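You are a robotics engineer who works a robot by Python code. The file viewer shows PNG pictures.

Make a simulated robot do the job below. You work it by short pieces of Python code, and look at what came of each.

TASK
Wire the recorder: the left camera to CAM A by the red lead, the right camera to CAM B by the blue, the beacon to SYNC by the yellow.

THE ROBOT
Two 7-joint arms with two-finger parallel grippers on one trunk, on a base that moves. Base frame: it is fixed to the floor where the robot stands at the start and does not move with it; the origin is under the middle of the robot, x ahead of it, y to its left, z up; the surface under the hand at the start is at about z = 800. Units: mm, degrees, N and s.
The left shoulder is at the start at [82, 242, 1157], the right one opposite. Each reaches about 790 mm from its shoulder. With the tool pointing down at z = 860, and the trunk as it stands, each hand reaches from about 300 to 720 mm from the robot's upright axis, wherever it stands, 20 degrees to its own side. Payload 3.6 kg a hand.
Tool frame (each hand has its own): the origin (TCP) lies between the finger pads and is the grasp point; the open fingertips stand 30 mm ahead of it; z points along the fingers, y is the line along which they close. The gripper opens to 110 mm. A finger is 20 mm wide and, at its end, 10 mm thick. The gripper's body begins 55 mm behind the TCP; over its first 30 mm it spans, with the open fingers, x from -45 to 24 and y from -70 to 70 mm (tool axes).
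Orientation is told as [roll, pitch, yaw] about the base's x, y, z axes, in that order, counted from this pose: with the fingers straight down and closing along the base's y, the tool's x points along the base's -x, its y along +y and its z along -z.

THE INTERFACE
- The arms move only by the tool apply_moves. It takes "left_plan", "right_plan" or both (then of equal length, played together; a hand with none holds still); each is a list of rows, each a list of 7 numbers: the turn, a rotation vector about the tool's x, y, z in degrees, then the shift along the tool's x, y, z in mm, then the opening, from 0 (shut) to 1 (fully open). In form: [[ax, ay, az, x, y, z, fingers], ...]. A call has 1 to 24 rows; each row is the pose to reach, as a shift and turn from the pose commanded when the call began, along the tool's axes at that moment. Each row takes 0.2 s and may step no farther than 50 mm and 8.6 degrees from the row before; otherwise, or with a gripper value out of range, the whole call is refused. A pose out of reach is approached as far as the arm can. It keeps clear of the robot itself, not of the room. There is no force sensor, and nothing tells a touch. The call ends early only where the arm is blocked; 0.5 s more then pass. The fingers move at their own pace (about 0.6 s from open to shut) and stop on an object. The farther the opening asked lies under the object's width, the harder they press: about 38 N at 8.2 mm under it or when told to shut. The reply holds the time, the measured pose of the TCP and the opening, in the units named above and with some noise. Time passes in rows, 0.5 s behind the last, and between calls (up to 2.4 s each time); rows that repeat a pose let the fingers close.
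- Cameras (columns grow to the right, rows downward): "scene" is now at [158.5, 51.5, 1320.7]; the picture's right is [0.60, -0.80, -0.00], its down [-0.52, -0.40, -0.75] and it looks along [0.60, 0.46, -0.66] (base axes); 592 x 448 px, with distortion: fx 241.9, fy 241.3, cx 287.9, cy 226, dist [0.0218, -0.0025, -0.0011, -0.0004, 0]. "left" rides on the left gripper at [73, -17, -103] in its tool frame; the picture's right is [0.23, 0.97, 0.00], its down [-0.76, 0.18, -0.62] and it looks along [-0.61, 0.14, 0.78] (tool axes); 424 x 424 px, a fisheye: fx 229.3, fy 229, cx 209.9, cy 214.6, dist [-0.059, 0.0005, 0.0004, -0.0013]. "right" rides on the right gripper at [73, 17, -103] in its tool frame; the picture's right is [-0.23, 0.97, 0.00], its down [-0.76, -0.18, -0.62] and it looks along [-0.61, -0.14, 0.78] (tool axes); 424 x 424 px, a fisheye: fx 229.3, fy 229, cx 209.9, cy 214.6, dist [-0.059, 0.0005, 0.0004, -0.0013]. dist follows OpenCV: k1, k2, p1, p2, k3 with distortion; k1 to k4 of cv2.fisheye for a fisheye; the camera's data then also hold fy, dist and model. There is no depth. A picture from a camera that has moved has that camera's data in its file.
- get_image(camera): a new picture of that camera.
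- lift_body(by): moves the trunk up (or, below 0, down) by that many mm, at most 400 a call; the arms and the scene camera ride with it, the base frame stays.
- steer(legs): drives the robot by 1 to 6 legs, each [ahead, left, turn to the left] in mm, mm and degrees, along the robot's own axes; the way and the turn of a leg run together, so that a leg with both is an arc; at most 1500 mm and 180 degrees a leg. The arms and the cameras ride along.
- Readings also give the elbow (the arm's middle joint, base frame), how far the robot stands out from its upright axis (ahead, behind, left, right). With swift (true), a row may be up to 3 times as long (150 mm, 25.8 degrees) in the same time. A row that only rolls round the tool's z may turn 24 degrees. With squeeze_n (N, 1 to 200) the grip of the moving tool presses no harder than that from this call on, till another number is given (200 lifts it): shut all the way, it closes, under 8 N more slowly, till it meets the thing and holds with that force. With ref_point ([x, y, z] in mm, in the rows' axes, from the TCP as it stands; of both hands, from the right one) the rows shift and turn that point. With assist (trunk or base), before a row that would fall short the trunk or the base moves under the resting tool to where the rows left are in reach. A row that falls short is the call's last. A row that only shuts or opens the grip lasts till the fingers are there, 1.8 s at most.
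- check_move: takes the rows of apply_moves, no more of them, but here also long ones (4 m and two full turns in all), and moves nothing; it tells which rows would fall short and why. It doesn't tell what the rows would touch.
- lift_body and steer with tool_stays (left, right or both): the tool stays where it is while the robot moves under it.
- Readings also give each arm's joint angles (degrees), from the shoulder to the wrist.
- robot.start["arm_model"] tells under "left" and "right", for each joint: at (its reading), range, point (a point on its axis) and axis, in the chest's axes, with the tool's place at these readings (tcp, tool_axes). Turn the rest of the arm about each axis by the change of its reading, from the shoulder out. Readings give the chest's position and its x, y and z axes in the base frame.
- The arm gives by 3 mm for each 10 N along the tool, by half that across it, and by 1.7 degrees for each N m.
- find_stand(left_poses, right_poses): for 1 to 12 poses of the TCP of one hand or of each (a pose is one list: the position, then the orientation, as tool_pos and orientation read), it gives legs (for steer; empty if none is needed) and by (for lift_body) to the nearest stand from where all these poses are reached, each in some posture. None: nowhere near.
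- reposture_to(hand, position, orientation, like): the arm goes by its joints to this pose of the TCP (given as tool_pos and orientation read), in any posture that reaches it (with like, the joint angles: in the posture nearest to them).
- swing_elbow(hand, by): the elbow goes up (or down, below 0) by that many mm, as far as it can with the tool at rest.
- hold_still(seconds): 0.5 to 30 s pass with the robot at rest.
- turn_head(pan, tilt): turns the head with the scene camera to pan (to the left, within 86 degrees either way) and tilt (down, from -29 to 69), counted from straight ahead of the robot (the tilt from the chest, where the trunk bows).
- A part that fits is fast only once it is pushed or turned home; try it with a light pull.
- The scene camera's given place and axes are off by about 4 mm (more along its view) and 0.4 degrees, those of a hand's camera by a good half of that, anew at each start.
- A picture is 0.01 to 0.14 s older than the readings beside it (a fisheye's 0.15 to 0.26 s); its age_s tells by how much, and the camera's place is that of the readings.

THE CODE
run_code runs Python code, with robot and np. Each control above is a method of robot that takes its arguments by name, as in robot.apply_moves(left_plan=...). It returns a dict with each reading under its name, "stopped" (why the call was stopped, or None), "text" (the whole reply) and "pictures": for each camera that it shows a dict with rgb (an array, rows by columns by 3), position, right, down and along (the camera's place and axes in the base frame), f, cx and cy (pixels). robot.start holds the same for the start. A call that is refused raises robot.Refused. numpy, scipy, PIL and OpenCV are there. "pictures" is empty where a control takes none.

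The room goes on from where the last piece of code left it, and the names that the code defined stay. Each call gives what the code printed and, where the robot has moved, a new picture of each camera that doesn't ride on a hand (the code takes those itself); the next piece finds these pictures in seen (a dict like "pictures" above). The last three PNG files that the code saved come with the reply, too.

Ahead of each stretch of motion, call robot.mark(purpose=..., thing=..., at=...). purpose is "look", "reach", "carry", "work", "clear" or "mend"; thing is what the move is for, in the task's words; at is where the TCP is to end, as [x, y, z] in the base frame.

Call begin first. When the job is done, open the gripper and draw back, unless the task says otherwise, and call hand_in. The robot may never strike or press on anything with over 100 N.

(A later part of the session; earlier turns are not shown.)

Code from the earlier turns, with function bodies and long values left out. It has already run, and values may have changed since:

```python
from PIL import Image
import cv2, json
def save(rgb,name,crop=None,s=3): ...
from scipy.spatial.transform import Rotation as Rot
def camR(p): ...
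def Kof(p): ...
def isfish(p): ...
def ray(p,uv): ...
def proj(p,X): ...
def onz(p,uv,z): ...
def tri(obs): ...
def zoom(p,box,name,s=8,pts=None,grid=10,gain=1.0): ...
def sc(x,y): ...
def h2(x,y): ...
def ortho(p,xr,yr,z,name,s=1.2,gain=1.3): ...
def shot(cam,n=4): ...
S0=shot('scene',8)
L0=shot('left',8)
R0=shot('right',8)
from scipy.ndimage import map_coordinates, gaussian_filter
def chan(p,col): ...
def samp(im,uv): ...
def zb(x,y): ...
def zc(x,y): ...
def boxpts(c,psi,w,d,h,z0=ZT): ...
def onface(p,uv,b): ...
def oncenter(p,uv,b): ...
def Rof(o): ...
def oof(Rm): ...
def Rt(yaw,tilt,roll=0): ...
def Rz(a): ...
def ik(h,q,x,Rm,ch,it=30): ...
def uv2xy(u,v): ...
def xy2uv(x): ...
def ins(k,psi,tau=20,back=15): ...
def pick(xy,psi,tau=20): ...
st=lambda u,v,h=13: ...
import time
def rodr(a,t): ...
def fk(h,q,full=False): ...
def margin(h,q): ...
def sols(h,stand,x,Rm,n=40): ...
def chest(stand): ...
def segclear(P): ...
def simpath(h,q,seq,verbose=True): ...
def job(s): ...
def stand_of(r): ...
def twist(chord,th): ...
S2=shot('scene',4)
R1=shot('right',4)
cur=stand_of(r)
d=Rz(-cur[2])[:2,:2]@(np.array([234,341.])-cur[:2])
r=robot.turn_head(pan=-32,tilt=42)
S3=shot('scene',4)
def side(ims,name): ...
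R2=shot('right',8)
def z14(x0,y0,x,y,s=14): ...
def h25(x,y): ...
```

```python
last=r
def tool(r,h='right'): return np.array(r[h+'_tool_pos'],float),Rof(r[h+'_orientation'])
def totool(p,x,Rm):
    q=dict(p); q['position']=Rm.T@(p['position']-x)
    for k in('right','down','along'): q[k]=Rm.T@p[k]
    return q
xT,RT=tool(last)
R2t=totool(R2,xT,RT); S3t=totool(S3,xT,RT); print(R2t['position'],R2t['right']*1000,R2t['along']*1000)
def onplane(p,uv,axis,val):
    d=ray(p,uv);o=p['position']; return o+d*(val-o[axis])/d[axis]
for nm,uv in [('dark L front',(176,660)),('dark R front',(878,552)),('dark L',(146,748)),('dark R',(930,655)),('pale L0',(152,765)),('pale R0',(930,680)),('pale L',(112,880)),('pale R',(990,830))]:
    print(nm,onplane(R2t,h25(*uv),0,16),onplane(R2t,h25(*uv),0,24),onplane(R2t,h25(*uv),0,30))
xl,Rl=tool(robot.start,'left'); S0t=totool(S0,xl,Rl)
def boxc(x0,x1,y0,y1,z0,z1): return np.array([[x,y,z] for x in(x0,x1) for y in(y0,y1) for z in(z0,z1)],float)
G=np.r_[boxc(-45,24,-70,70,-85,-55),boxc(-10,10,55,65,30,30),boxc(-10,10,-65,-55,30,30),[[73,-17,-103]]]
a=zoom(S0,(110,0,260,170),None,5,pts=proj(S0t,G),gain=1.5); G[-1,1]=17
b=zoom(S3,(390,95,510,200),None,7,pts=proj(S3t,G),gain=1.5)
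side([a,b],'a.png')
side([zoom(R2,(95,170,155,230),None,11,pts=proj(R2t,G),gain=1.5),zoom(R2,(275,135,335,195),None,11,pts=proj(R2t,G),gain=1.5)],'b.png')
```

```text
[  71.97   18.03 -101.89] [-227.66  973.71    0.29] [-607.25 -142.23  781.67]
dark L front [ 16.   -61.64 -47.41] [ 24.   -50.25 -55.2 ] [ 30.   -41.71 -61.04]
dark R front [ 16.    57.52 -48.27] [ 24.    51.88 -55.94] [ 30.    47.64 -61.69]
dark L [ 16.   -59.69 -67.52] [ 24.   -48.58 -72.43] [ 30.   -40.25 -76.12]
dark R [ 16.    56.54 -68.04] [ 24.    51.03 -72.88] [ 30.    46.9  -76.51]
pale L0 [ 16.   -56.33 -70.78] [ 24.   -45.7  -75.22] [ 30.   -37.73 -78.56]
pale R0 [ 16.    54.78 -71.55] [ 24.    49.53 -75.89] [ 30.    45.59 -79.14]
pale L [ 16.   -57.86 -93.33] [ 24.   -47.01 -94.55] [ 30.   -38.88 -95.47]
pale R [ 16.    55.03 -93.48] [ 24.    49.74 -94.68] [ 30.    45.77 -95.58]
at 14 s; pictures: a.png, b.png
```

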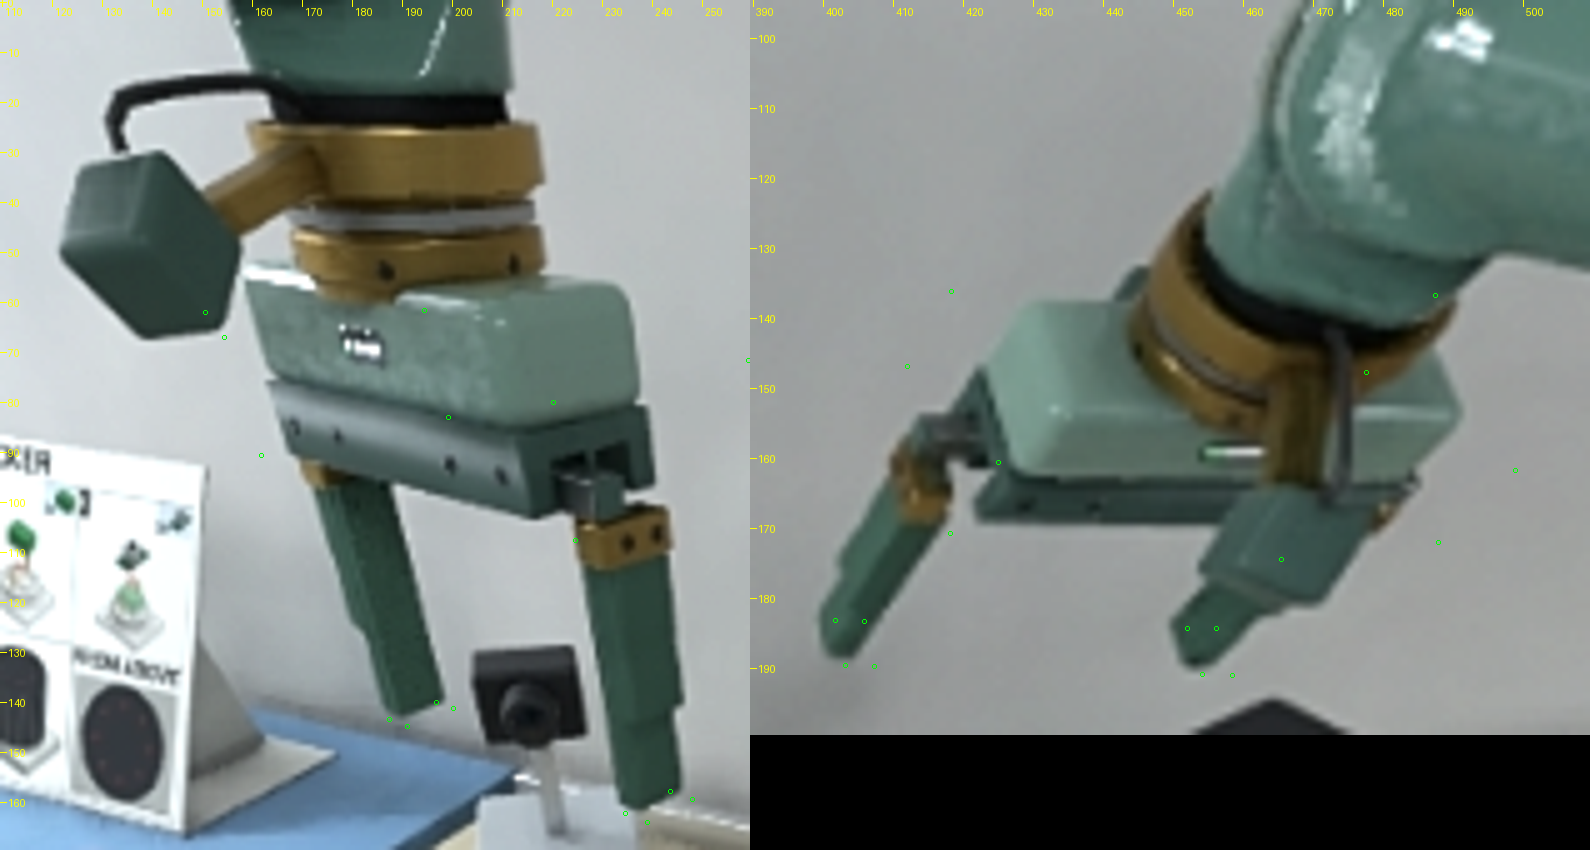

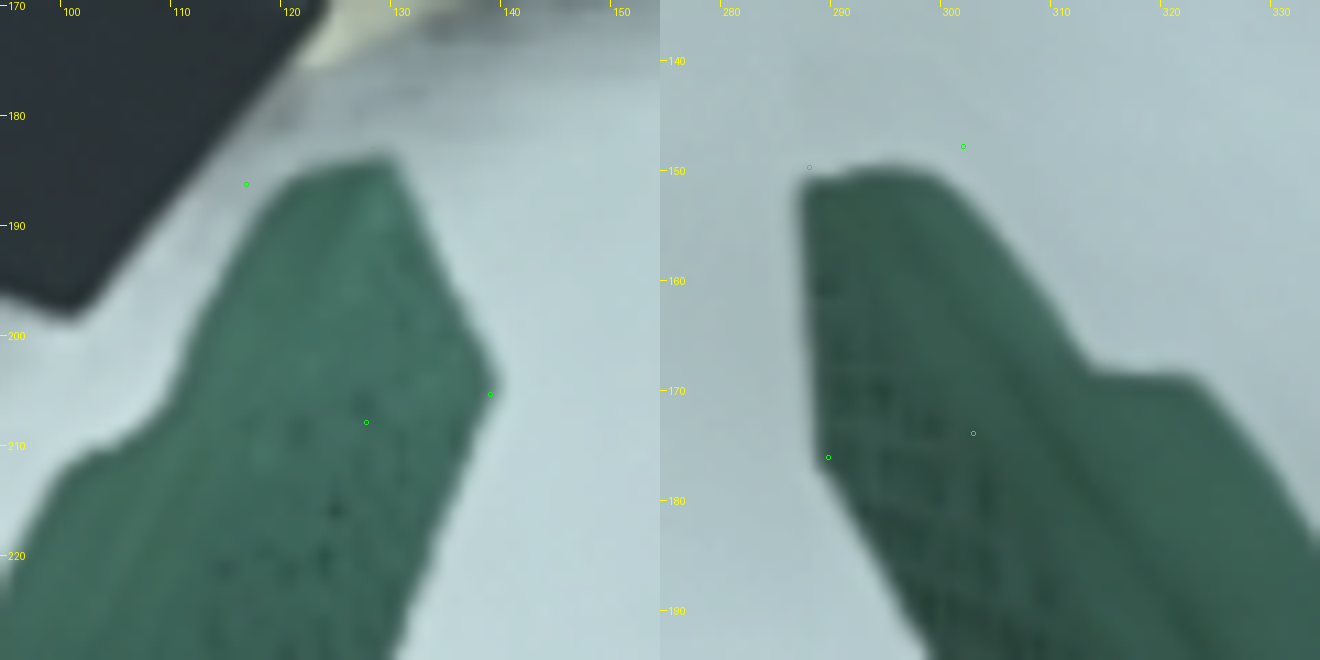

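```python
from scipy.interpolate import PchipInterpolator
GRIP={'right':1.0,'left':1.0}
def plan(x0,R0_,g0,wps,v=35,w=6,nmin=2):
    # wps: list of (pos,R,grip); smooth path through them, eased
    X=np.array([x0]+[a[0] for a in wps],float); Rs=[R0_]+[a[1] for a in wps]; Gs=np.array([g0]+[a[2] for a in wps],float)
    rv=np.array([Rot.from_matrix(R0_.T@Rm).as_rotvec() for Rm in Rs])
    seg=np.maximum(np.maximum(np.linalg.norm(np.diff(X,axis=0),axis=1)/v,np.degrees(np.linalg.norm(np.diff(rv,axis=0),axis=1))/w),1e-3)
    s=np.r_[0,np.cumsum(seg)]
    f=PchipInterpolator(s,np.c_[X,rv,Gs])
    n=max(nmin,int(np.ceil(s[-1]*1.25)))
    t=np.arange(1,n+1)/n; a=0.2
    e=np.where(t<a,t*t/(2*a),np.where(t>1-a,1-a-(1-t)**2/(2*a),t-a/2))/(1-a)
    Y=f(e*s[-1])
    return [[*map(float,np.degrees(y[3:6])),*map(float,R0_.T@(y[:3]-x0)),float(np.clip(y[6],0,1))] for y in Y]
def brief(r,h='right'):
    print('t',r['t'],'stop',r['stopped'],'pos',r[h+'_tool_pos'],r[h+'_orientation'],'gap',r[h+'_finger_gap'],'q',r[h+'_joint angles'],'elb',r[h+'_elbow'])
def predict(rows,h='right'):
    x0,R0_=tool(last,h); ch=(np.array(last['chest position']),np.array(last['chest axes']).T); q=np.array(last[h+'_joint angles']); cl=[];ms=[]
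    for row in rows:
        q,e,a,P=ik(h,q,x0+R0_@row[3:6],R0_@Rot.from_rotvec(row[:3],degrees=True).as_matrix(),ch,5); cl.append(segclear(P)); ms.append(margin(h,q))
    print('pred q',q.round(0),'err',round(e,1),'min margin',round(min(ms)),'min clr',round(min(cl)),'elbow',P[3].round(0))
def go(wps,h='right',v=35,w=6,nmin=2,dry=False,hold=0,**kw):
    global last
    x0,R0_=tool(last,h); rows=plan(x0,R0_,GRIP[h],wps,v,w,nmin); rows+=[rows[-1]]*hold
    if dry:
        print(len(rows),'rows'); predict(rows,h); print(robot.check_move(**{h+'_plan':rows})['text']); return
    last=robot.apply_moves(**{h+'_plan':rows},**kw); GRIP[h]=rows[-1][6]; brief(last,h); return last
def tip2tcp(tip,Rm): return np.array(tip,float)-Rm[:,2]*30
Rp=Rt(2,15)
W=[(np.array([915,75,1020.]),Rp,0.5),(tip2tcp([955,80,880],Rp),Rp,0.27)]
go(W,dry=True)
```

```text
8 rows
pred q [ 61.  79. -78.  75.  98. -64.  50.] err 0.0 min margin 41 min clr 172 elbow [ 654.  -31. 1203.]
every row is in reach
at 14 s; pictures: scene
```

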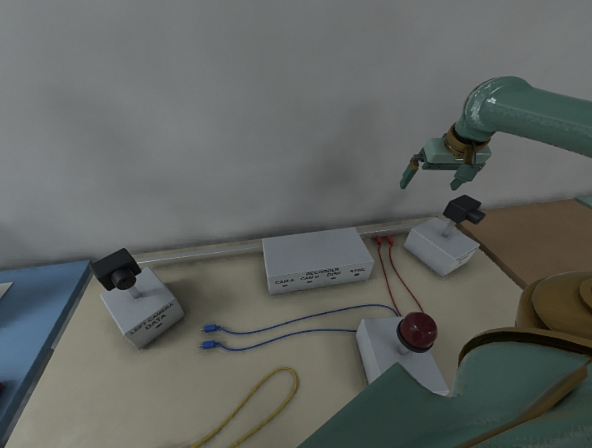

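```python
go(W)
def hshot(n=6,h='right'):
    p=shot(h,n); p['tool']=tool(last,h); return p
H1=hshot(8)
print(totool(H1,*H1['tool'])['position'])
save(H1['rgb'],'a.png',s=2); zoom(H1,(170,70,270,190),'b.png',9,gain=1.5)
```

```text
t 16.0 stop None pos [946.0, 79.8, 909.8] [-0.2, -14.9, 2.2] gap 30.0 q [58.3, 78.6, -74.0, 75.5, 97.2, -65.3, 50.6] elb [652.1, -32.2, 1201.7]
[  71.4    19.31 -101.23]
at 16 s; pictures: scene, a.png, b.png
```

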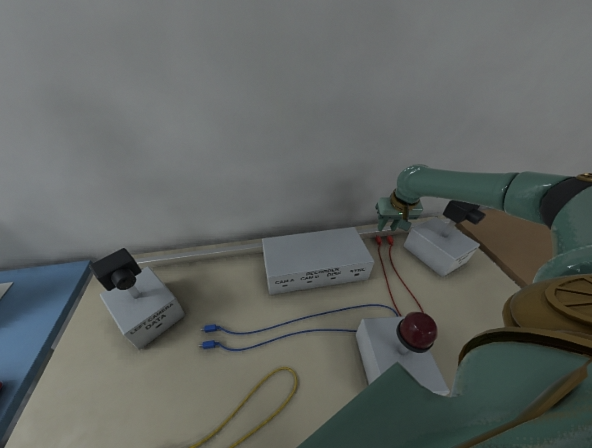

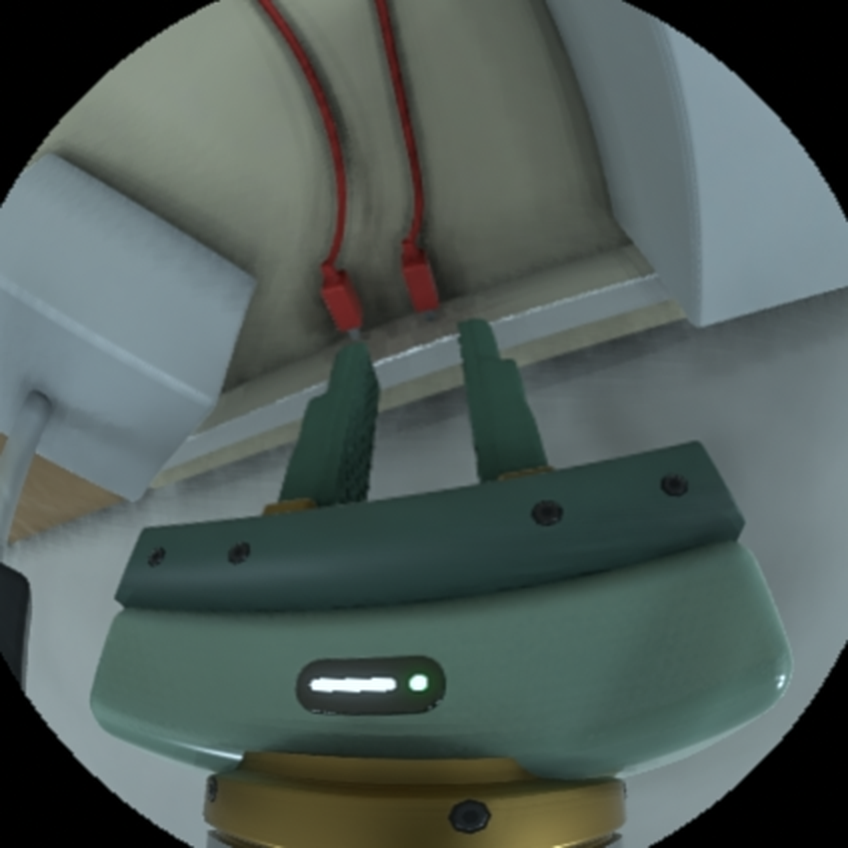

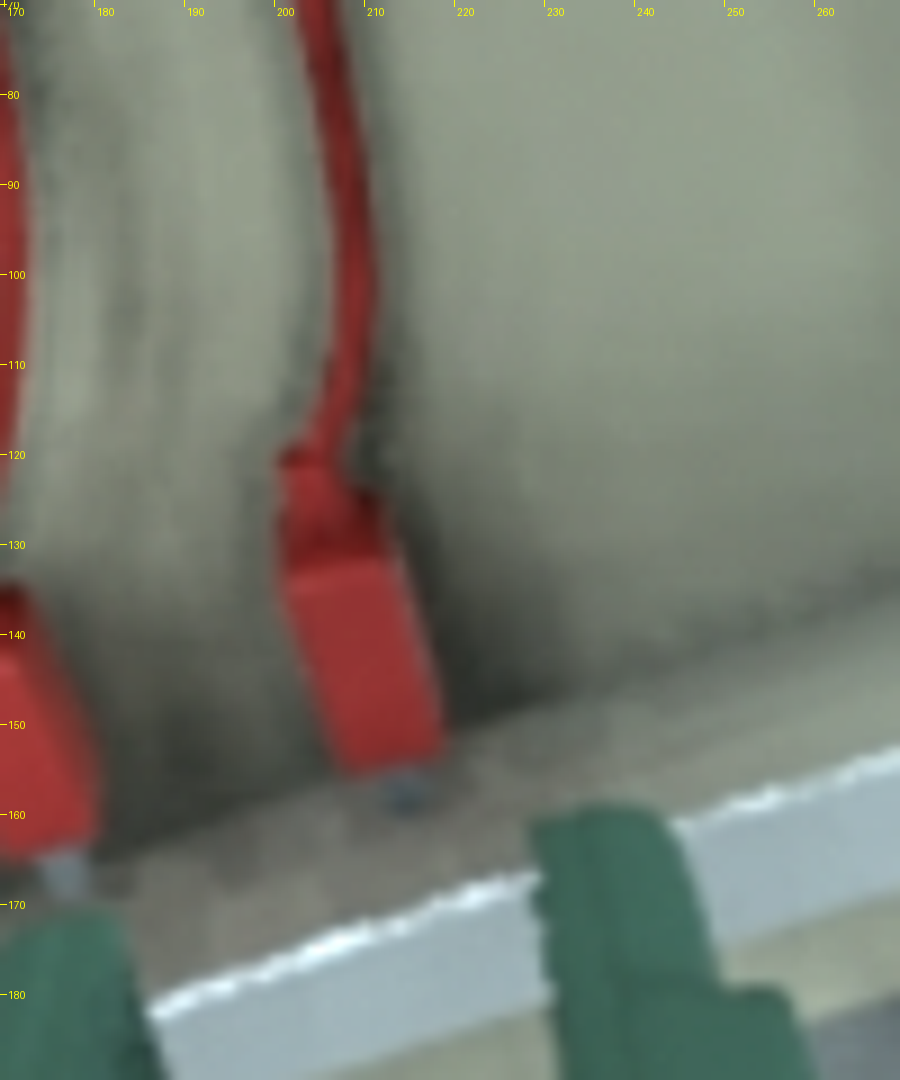

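```python
H1=hshot(16)
def zoomg(p,box,s=14,gam=0.7,gain=1.3,pts=None):
    rgb=(255*np.clip(p['rgb']/255.*gain,0,1)**gam).astype(np.uint8); return zoom(rgb,box,None,s,pts=pts)
zoomg(H1,(150,110,230,180),16).save('a.png')
side([zoomg(S2,(310,345,360,400),14),zoomg(S2,(400,325,450,380),14)],'b.png')
side([zoomg(S3,(190,310,240,360),14),zoomg(S3,(270,265,320,300),14)],'c.png')
```

```text
at 16 s; pictures: a.png, b.png, c.png
```

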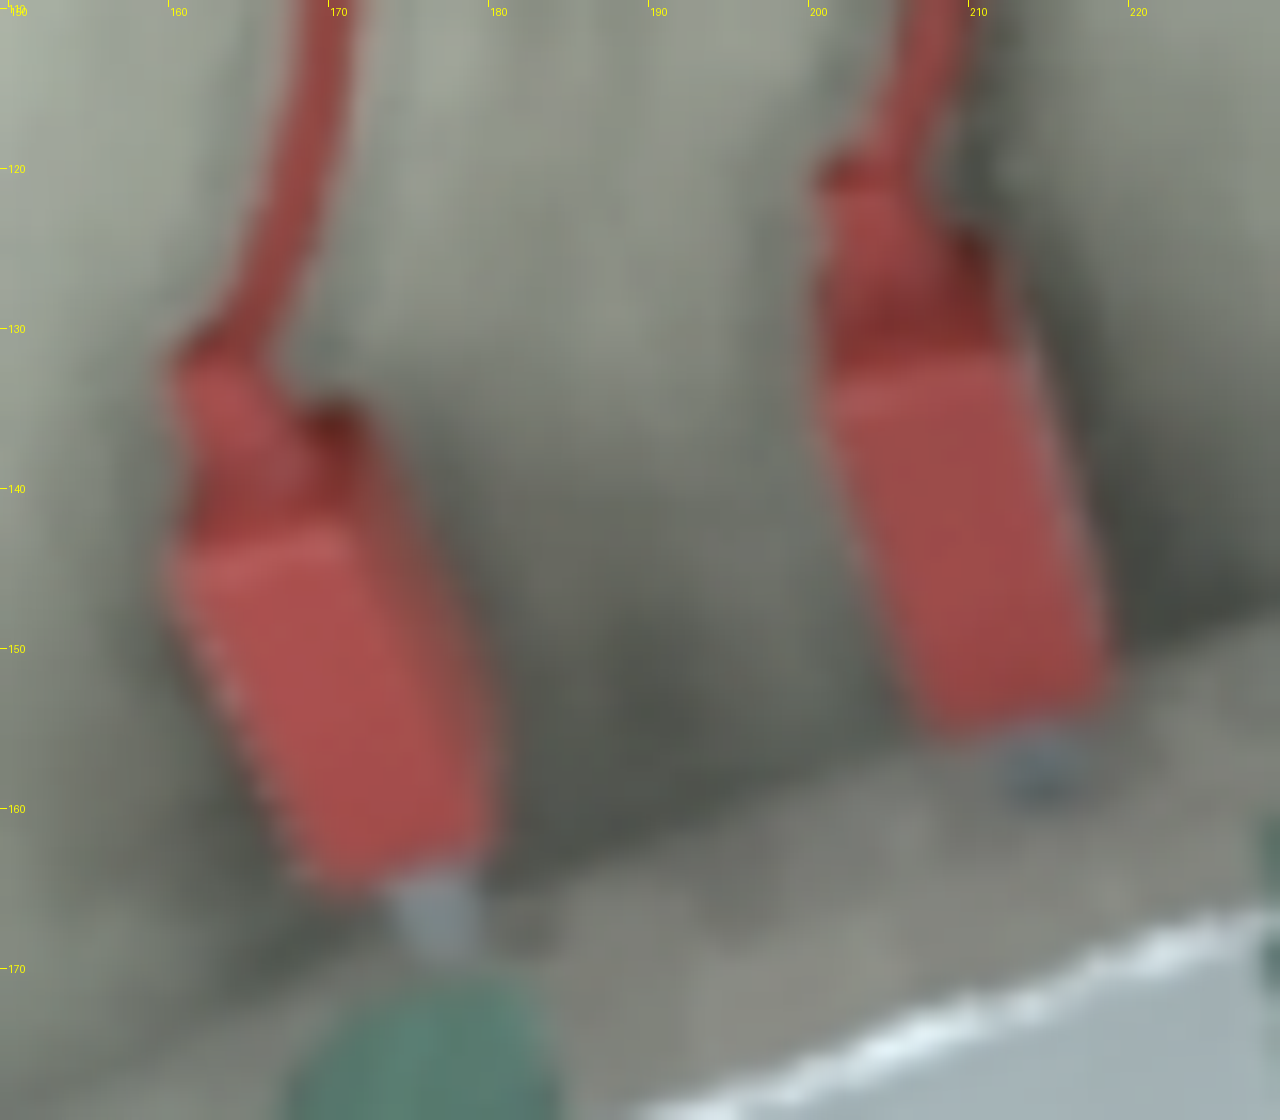

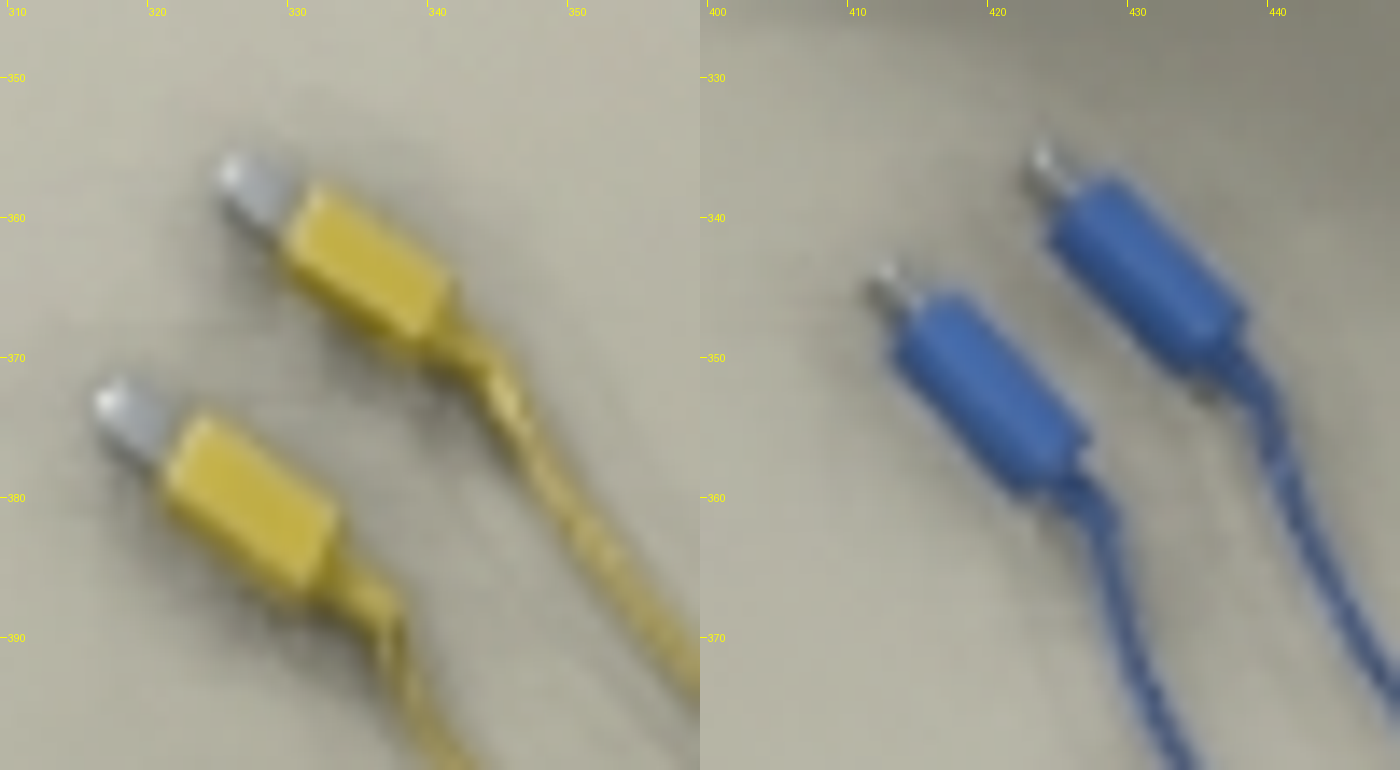

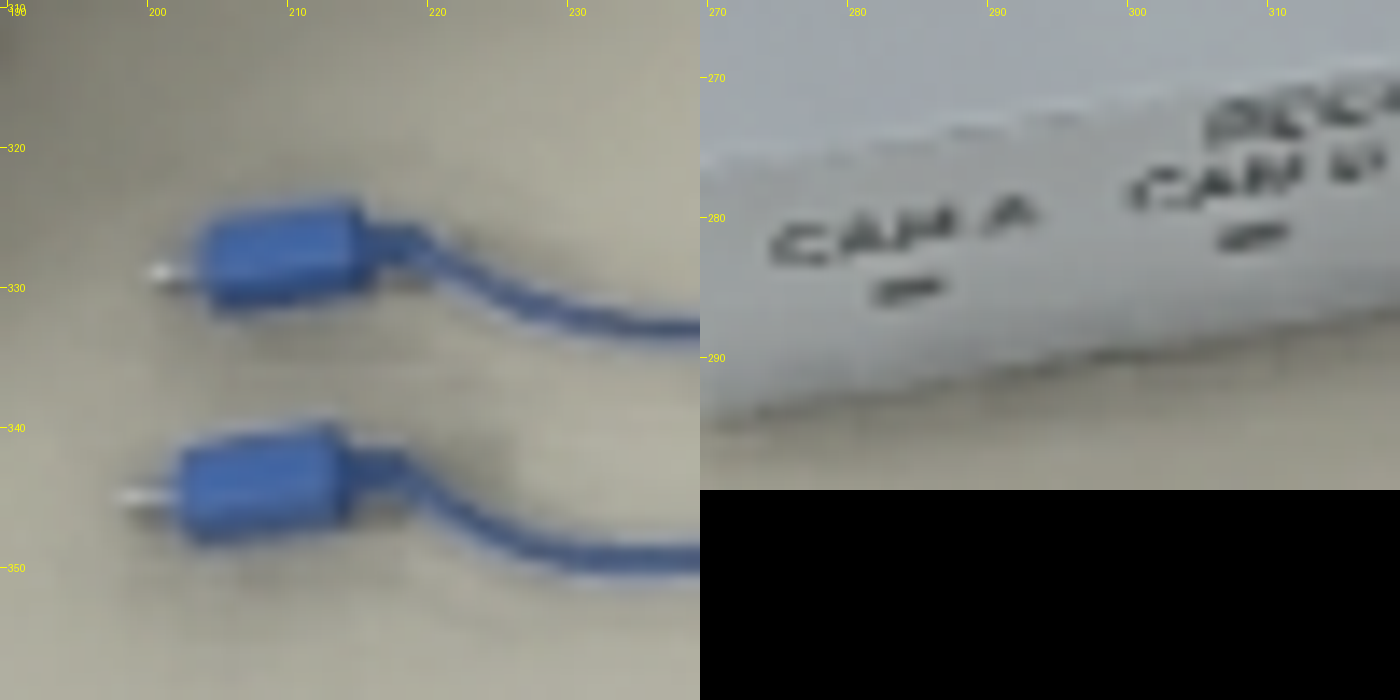

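```python
print(R1['position'],R2['position'],R1['along']*1000,R2['along']*1000)
xr,Rr=tool(robot.start); print(totool(R0,xr,Rr)['position'], totool(L0,*tool(robot.start,'left'))['position'])
print(S2['position'],S3['position'])
def zz(x,y): return z14(150,110,x,y,16)
for zt in (812,817):
    print('ztop',zt)
    for nm,c in [('p1',[(815,395),(1020,355),(1118,690),(925,745)]),('p2',[(168,560),(345,520),(490,850),(320,903)])]:
        P=np.array([onz(H1,zz(*a),zt) for a in c]); print(nm,P.round(1).tolist(),np.linalg.norm(P-np.roll(P,-1,0),axis=1))
print('p1 rear bottom',onz(H1,zz(985,228),800),onz(H1,zz(985,228),802),'p2',onz(H1,zz(360,398),800),onz(H1,zz(360,398),802))
print('metal p2',[onz(H1,zz(*a),814).round(1) for a in [(390,880),(475,868),(410,965),(485,955)]])
print('rc BLb',tri([(R2,h25(447,226)),(H1,h2(256,279))]),'BLt',tri([(R2,h25(444,284)),(H1,h2(213,405))]),'FLb',tri([(R2,h25(285,129)),(H1,h2(50,153))]))
print('rec BRt',tri([(R2,h25(733,232)),(H1,h2(703,326))]))
def zy(x,y): return z14(310,345,x,y)
print('yellow top',[onz(S2,zy(*a),811).round(1) for a in [(200,412),(342,510),(305,590),(160,485)]])
print('yellow metal',[onz(S2,zy(*a),808).round(1) for a in [(120,378),(93,415),(185,420),(155,465)]])
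```

```text
[ 692.4   68.6 1181.4] [ 778.1   69.5 1180.7] [ 836.9 -148.7 -526.7] [ 836.6 -150.9 -526.6]
[  74.33   17.97 -102.4 ] [  72.25  -15.07 -101.73]
[ 224.9  450.6 1412.2] [ 367.4  374.6 1410.9]
ztop 812
p1 [[962.7, 75.6, 812.0], [962.5, 87.4, 812.0], [988.1, 89.0, 812.0], [989.8, 76.7, 812.0]] [11.85 25.58 12.39 27.07]
p2 [[964.5, 36.2, 812.0], [964.6, 47.2, 812.0], [991.5, 48.6, 812.0], [993.0, 36.8, 812.0]] [10.99 26.99 11.8  28.51]
ztop 817
p1 [[959.5, 76.2, 817.0], [959.4, 87.7, 817.0], [984.2, 89.2, 817.0], [985.8, 77.2, 817.0]] [11.52 24.86 12.04 26.31]
p2 [[961.3, 37.9, 817.0], [961.4, 48.5, 817.0], [987.5, 49.9, 817.0], [989.0, 38.5, 817.0]] [10.68 26.23 11.47 27.71]
p1 rear bottom [960.63  86.47 800.  ] [959.46  86.57 802.  ] p2 [963.63  47.4  800.  ] [962.43  47.91 802.  ]
metal p2 [array([990.7,  42.3, 814. ]), array([991.1,  47.8, 814. ]), array([997.9,  41.5, 814. ]), array([998.4,  46.4, 814. ])]
rc BLb (array([954.99,   1.51, 798.46]), [array([0.4, 0.6]), array([-0.7, -1.1])]) BLt (array([954.27,   2.66, 883.42]), [array([0.4, 0.4]), array([-0.8, -0.8])]) FLb (array([831.78, -77.74, 796.61]), [array([-0. ,  0.4]), array([ 0.1, -0.7])])
rec BRt (array([948.08, 179.01, 890.83]), [array([ 0.3, -0.4]), array([-0.7,  1. ])])
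yellow top [array([359.5, 605.2, 811. ]), array([374.7, 586.1, 811. ]), array([364.6, 578.3, 811. ]), array([349.3, 598. , 811. ])]
yellow metal [array([350.1, 614.4, 808. ]), array([343.9, 610.9, 808. ]), array([357.4, 605.7, 808. ]), array([350.4, 601.4, 808. ])]
at 16 s; pictures: none, as the robot has not moved
```

```python
go([(tip2tcp([969,82,838],Rp),Rp,0.27)],v=25)
H2=hshot(16)
print(totool(H2,*H2['tool'])['position'],H2['position']-H1['position'],H2['tool'][0]-H1['tool'][0])
save(H2['rgb'],'a.png',s=2); zoomg(H2,(135,120,235,200),14).save('b.png')
```

```text
t 17.2 stop None pos [962.2, 81.3, 867.3] [0.3, -15.1, 1.5] gap 30.0 q [57.7, 71.5, -77.6, 64.2, 97.8, -58.3, 44.2] elb [666.0, -4.9, 1179.0]
[  73.     19.56 -100.28] [ 14.8   2.  -44. ] [ 16.2   1.5 -42.5]
at 17 s; pictures: scene, a.png, b.png
```

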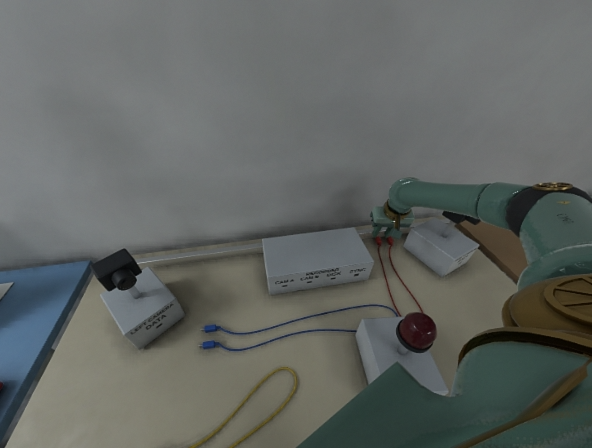

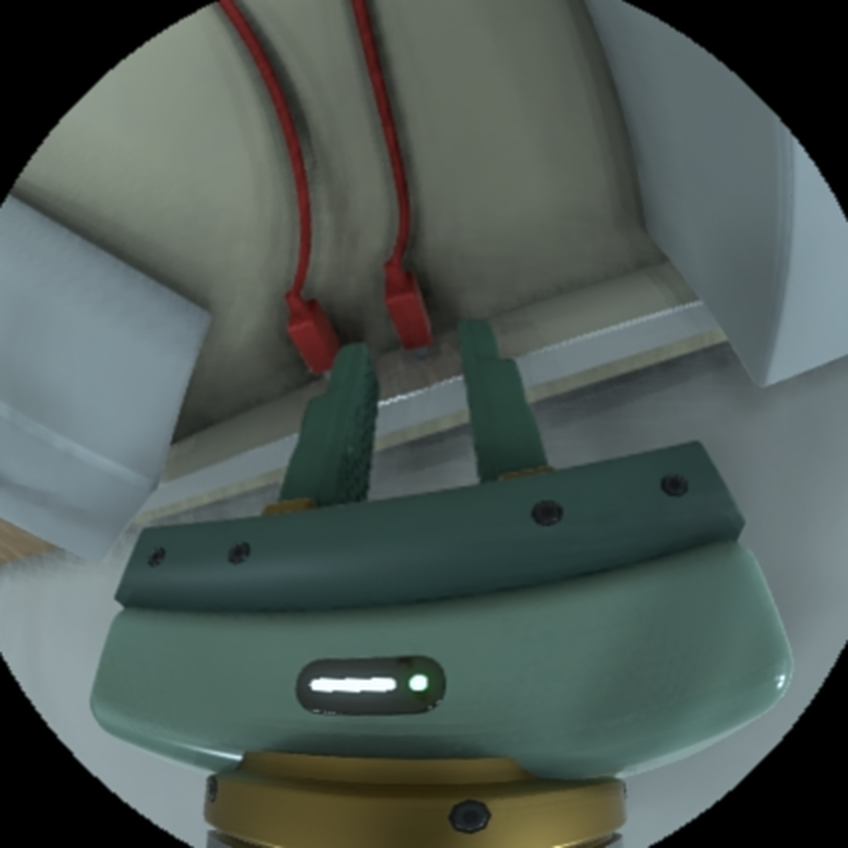

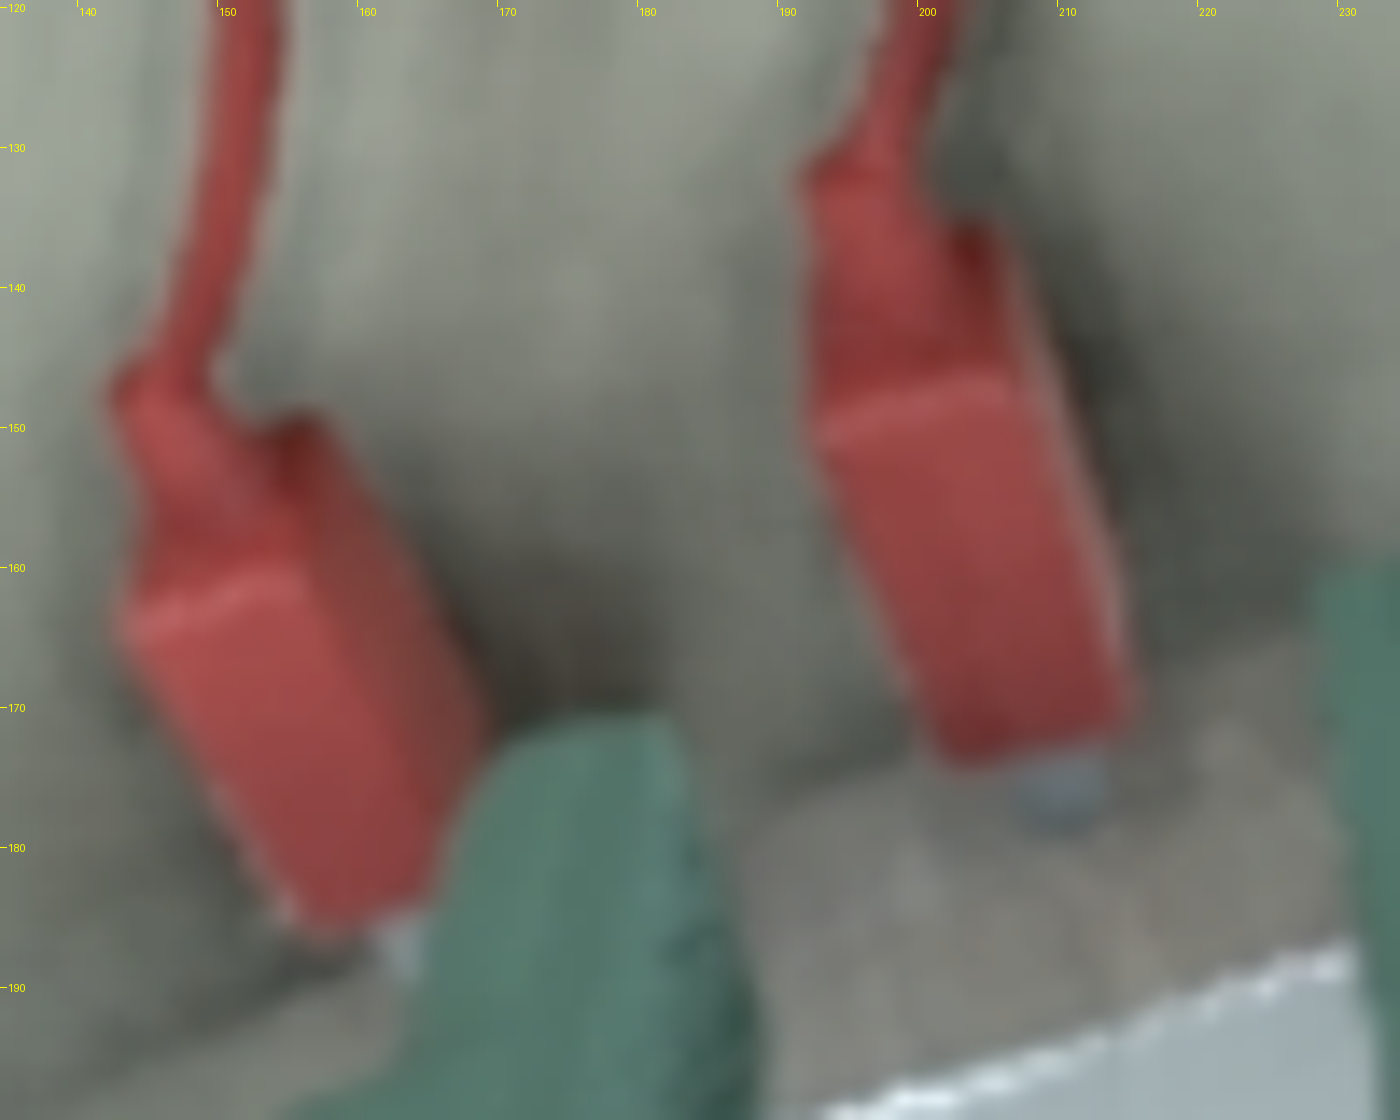

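```python
# nominal mount rotation: average of readings
Rm_s=[camR(totool(R0,xr,Rr)),camR(R2t),camR(totool(H1,*H1['tool'])),camR(totool(H2,*H2['tool']))]
RMOUNT=Rot.from_matrix(Rm_s).mean().as_matrix(); print(RMOUNT.T*1000,[np.degrees(Rot.from_matrix(RMOUNT.T@a).as_rotvec()).round(2) for a in Rm_s])
def camtool(t,Rm=None):
    Rm=RMOUNT if Rm is None else Rm
    q=dict(H2); q['position']=np.array(t,float); q['right'],q['down'],q['along']=Rm.T; return q
c=camtool([73,17,-103])
F=lambda g:np.array([[10,-g/2,30],[-10,-g/2,30],[10,g/2,30],[-10,g/2,30]])
print(proj(c,F(110)),proj(c,F(30)))
side([zoomg(H1,(160,160,200,210),16,pts=proj(c,F(30))),zoomg(H1,(220,150,260,200),16,pts=proj(c,F(30)))],'a.png')
side([zoomg(R2,(110,172,150,222),16,pts=proj(c,F(110))),zoomg(R2,(278,140,318,190),16,pts=proj(c,F(110)))],'b.png')
```

```text
[[-226.57  974.      0.35]
 [-761.49 -176.91 -623.57]
 [-607.3  -141.54  781.77]] [array([0.05, 0.06, 0.02]), array([-0.  , -0.04,  0.05]), array([ 0.04, -0.11, -0.07]), array([-0.08,  0.09, -0.  ])]
[[130.59 183.06]
 [141.06 205.22]
 [289.06 150.4 ]
 [290.65 176.41]] [[184.11 169.8 ]
 [192.22 194.43]
 [229.31 160.38]
 [234.69 186.21]]
at 17 s; pictures: a.png, b.png
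```

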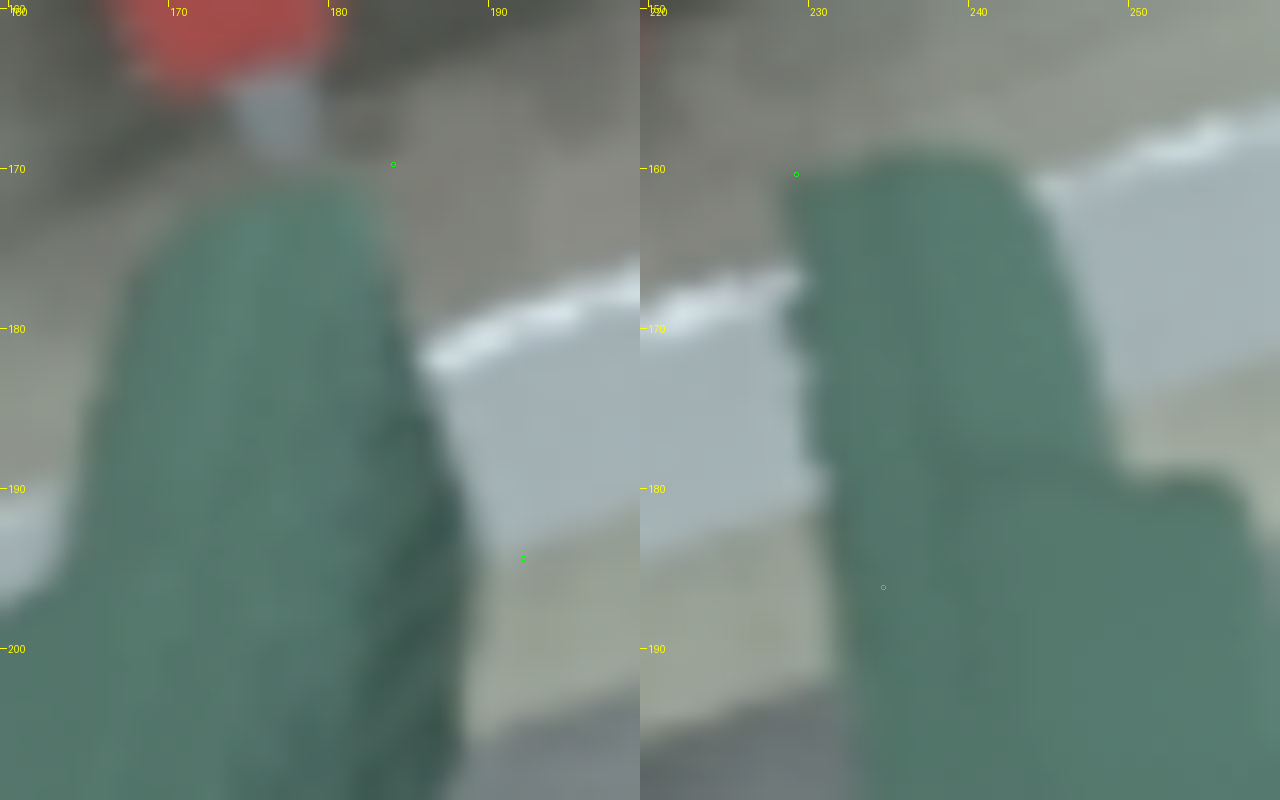

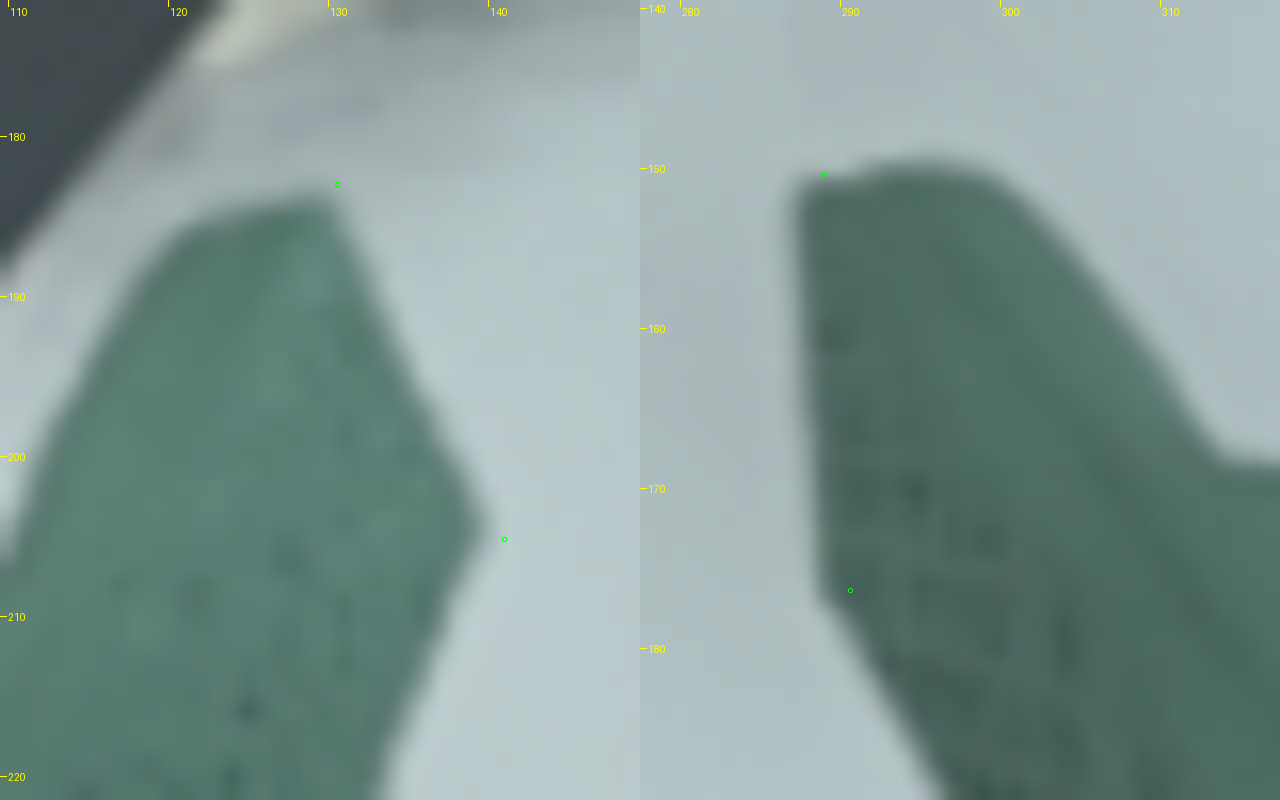

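```python
def sdbox(P,h,r):
    q=np.abs(P)-(h-r); return np.linalg.norm(np.maximum(q,0),axis=-1)+np.minimum(q.max(-1),0)-r
def sdplug(P,dm):
    Lb,Wb,Hb,r,rb,lb=dm
    d1=sdbox(P,np.array([Lb,Wb,Hb])/2,r)
    a=np.hypot(P[...,1],P[...,2])-rb; b=np.abs(P[...,0]+Lb/2+lb/2-1)-(lb/2+1)
    d2=np.hypot(np.maximum(a,0),np.maximum(b,0))+np.minimum(np.maximum(a,b),0)
    return d1,d2
class ROI:
    def __init__(s,p,box,col='r',ss=2):
        s.p=p;s.box=box;s.ss=ss;x0,y0,x1,y1=box
        us=(np.arange((x1-x0)*ss)+.5)/ss-.5+x0; vs=(np.arange((y1-y0)*ss)+.5)/ss-.5+y0
        U,V=np.meshgrid(us,vs); s.sh=U.shape; s.D=ray(p,np.c_[U.ravel(),V.ravel()])
        im=p['rgb'][y0:y1,x0:x1].astype(float); s.im=im
        s.y={'r':im[...,0]-im[...,1],'b':im[...,2]-im[...,0],'y':im[...,0]-im[...,2]}[col]
        s.U,s.V=np.meshgrid(np.arange(x0,x1),np.arange(y0,y1)); s.w=np.ones(s.y.shape)
    def down(s,a,sig):
        a=gaussian_filter(a.reshape(s.sh),sig*s.ss,mode='nearest'); return a.reshape(s.sh[0]//s.ss,s.ss,s.sh[1]//s.ss,s.ss).mean((1,3))
def render(roi,c,Rm,dm,sig=1.0,pos=None):
    o=Rm.T@((roi.p['position'] if pos is None else pos)-c); D=roi.D@Rm; dist=np.linalg.norm(o)
    t=np.full(len(D),dist-32.); best=np.full(len(D),1e9); tb=t.copy()
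    pix=dist/roi.p['f']/roi.ss
    for i in range(22):
        d=np.minimum(*sdplug(o+D*t[:,None],dm)); m=d<best-1e-3; best[m]=d[m]; tb[m]=t[m]; t+=np.maximum(d,0.25)*(1 if i<22 else 1)
        t[best<-pix]=tb[best<-pix]
    cov=np.clip(0.5-best/pix/1.5,0,1)
    t=np.full(len(D),dist-32.)
    for i in range(14):
        t+=np.minimum(*sdplug(o+D*t[:,None],dm)); t=np.minimum(t,tb)
    P=o+D*t[:,None]; d1,d2=sdplug(P,dm); wb=np.clip(0.5+(d1-d2)/0.6,0,1)
    q=np.maximum(np.abs(P)-(np.array(dm[:3])/2-dm[3]-0.3),0)*np.sign(P); n=q/(np.linalg.norm(q,axis=1)[:,None]+1e-6)
    B=[cov*(1-wb)*n[:,i]**2 for i in range(3)]+[cov*wb,cov*wb*P[:,0]/10]
    return np.stack([roi.down(b,sig) for b in B],-1)
def resid(roi,c,Rm,dm,sig,pos=None,show=False):
    B=render(roi,c,Rm,dm,sig,pos); A=np.concatenate([B,np.ones(B.shape[:2]+(1,))],-1).reshape(-1,6); w=roi.w.ravel()
    k=np.linalg.solve((A*w[:,None]).T@A+1e-3*np.eye(6),(A*w[:,None]).T@roi.y.ravel()); e=(A@k-roi.y.ravel())*w
    return (e,(A@k).reshape(roi.y.shape)) if show else e
def mkroi(p,c,Rm,dm,col,pad=4):
    C=boxc(-dm[0]/2-dm[5],dm[0]/2,-dm[1]/2,dm[1]/2,-dm[2]/2,dm[2]/2); uv=proj(p,c+C@Rm.T)
    lo=np.floor(uv.min(0)-pad).astype(int); hi=np.ceil(uv.max(0)+pad).astype(int); roi=ROI(p,(lo[0],lo[1],hi[0],hi[1]),col)
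    Cb=np.r_[boxc(-dm[0]/2-dm[5]*0.35,dm[0]/2,-dm[1]/2,dm[1]/2,-dm[2]/2,dm[2]/2)]
    m=np.zeros(roi.y.shape,np.uint8); cv2.fillConvexPoly(m,cv2.convexHull((proj(p,c+Cb@Rm.T)-lo).round().astype(np.int32)),1)
    m=cv2.dilate(m,np.ones((2*pad-1,2*pad-1),np.uint8)); 
    im=roi.im; green=(im[...,1]-im[...,0]>14)&(im[...,1]-im[...,2]>2); green=cv2.dilate(green.astype(np.uint8),np.ones((3,3),np.uint8))
    roi.w=m*(1.-green); return roi
def showfit(rois,cs,Rs,dm,sig,name,s=7):
    ims=[]
    for roi,c,Rm in zip(rois,cs,Rs):
        e,m=resid(roi,c,Rm,dm,sig,show=True); a=np.concatenate([roi.y*roi.w,m*roi.w,e.reshape(m.shape)*2+40],0)
        ims.append(Image.fromarray(np.clip(a*2.5+20,0,255).astype(np.uint8)).resize((a.shape[1]*s,a.shape[0]*s),Image.NEAREST).convert('RGB'))
    side(ims,name)
dm=[27,11,15.5,1,3.4,10]
c1=np.array([974.,82,808]);c2=np.array([977.,43,808])
rois=[mkroi(p,c,Rz(2),dm,'r',3 if p is R2 else 4) for c in(c1,c2) for p in(R2,H1,H2)]
def f(x):
    d=[*x[8:11],1,x[11],10]; out=[]
    for i,roi in enumerate(rois):
        o=x[:4] if i<3 else x[4:8]; out.append(resid(roi,o[:3],Rz(o[3]),d,x[12]))
    return np.concatenate(out)
def lsq(f,x0,steps,its=8):
    x=np.array(x0,float); e=f(x); lam=1e-3
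    for it in range(its):
        J=np.stack([(f(x+np.eye(len(x))[i]*steps[i])-f(x-np.eye(len(x))[i]*steps[i]))/(2*steps[i]) for i in range(len(x))],1)
        H=J.T@J
        for k in range(6):
            dx=-np.linalg.solve(H+lam*np.diag(np.diag(H))+1e-9*np.eye(len(x)),J.T@e); e2=f(x+dx)
            if e2@e2<e@e: x=x+dx;e=e2;lam/=5;break
            lam*=8
        if np.abs(dx/np.array(steps)).max()<0.1: break
    return x,np.sqrt(np.mean(e**2)),np.sqrt(np.diag(np.linalg.pinv(H))*np.mean(e**2))
t=time.time(); x,rms,sd=lsq(f,[*c1,2,*c2,2,27,11,15.5,3.4,1.0],[.2,.2,.2,.5]*2+[.2,.2,.2,.1,.05],6); print(x,rms,sd,time.time()-t)
showfit(rois,[x[:3]]*3+[x[4:7]]*3,[Rz(x[3])]*3+[Rz(x[7])]*3,[*x[8:11],1,x[11],10],x[12],'a.png',6)
```

```text
[975.8   81.25 804.3    3.78 977.73  41.58 805.57   2.94  27.31  12.05  13.7    3.01   1.72] 4.580304726733197 [0.16 0.03 0.21 0.07 0.11 0.05 0.14 0.09 0.07 0.06 0.11 0.03 0.02] 78.85989284515381
at 17 s; pictures: a.png
```

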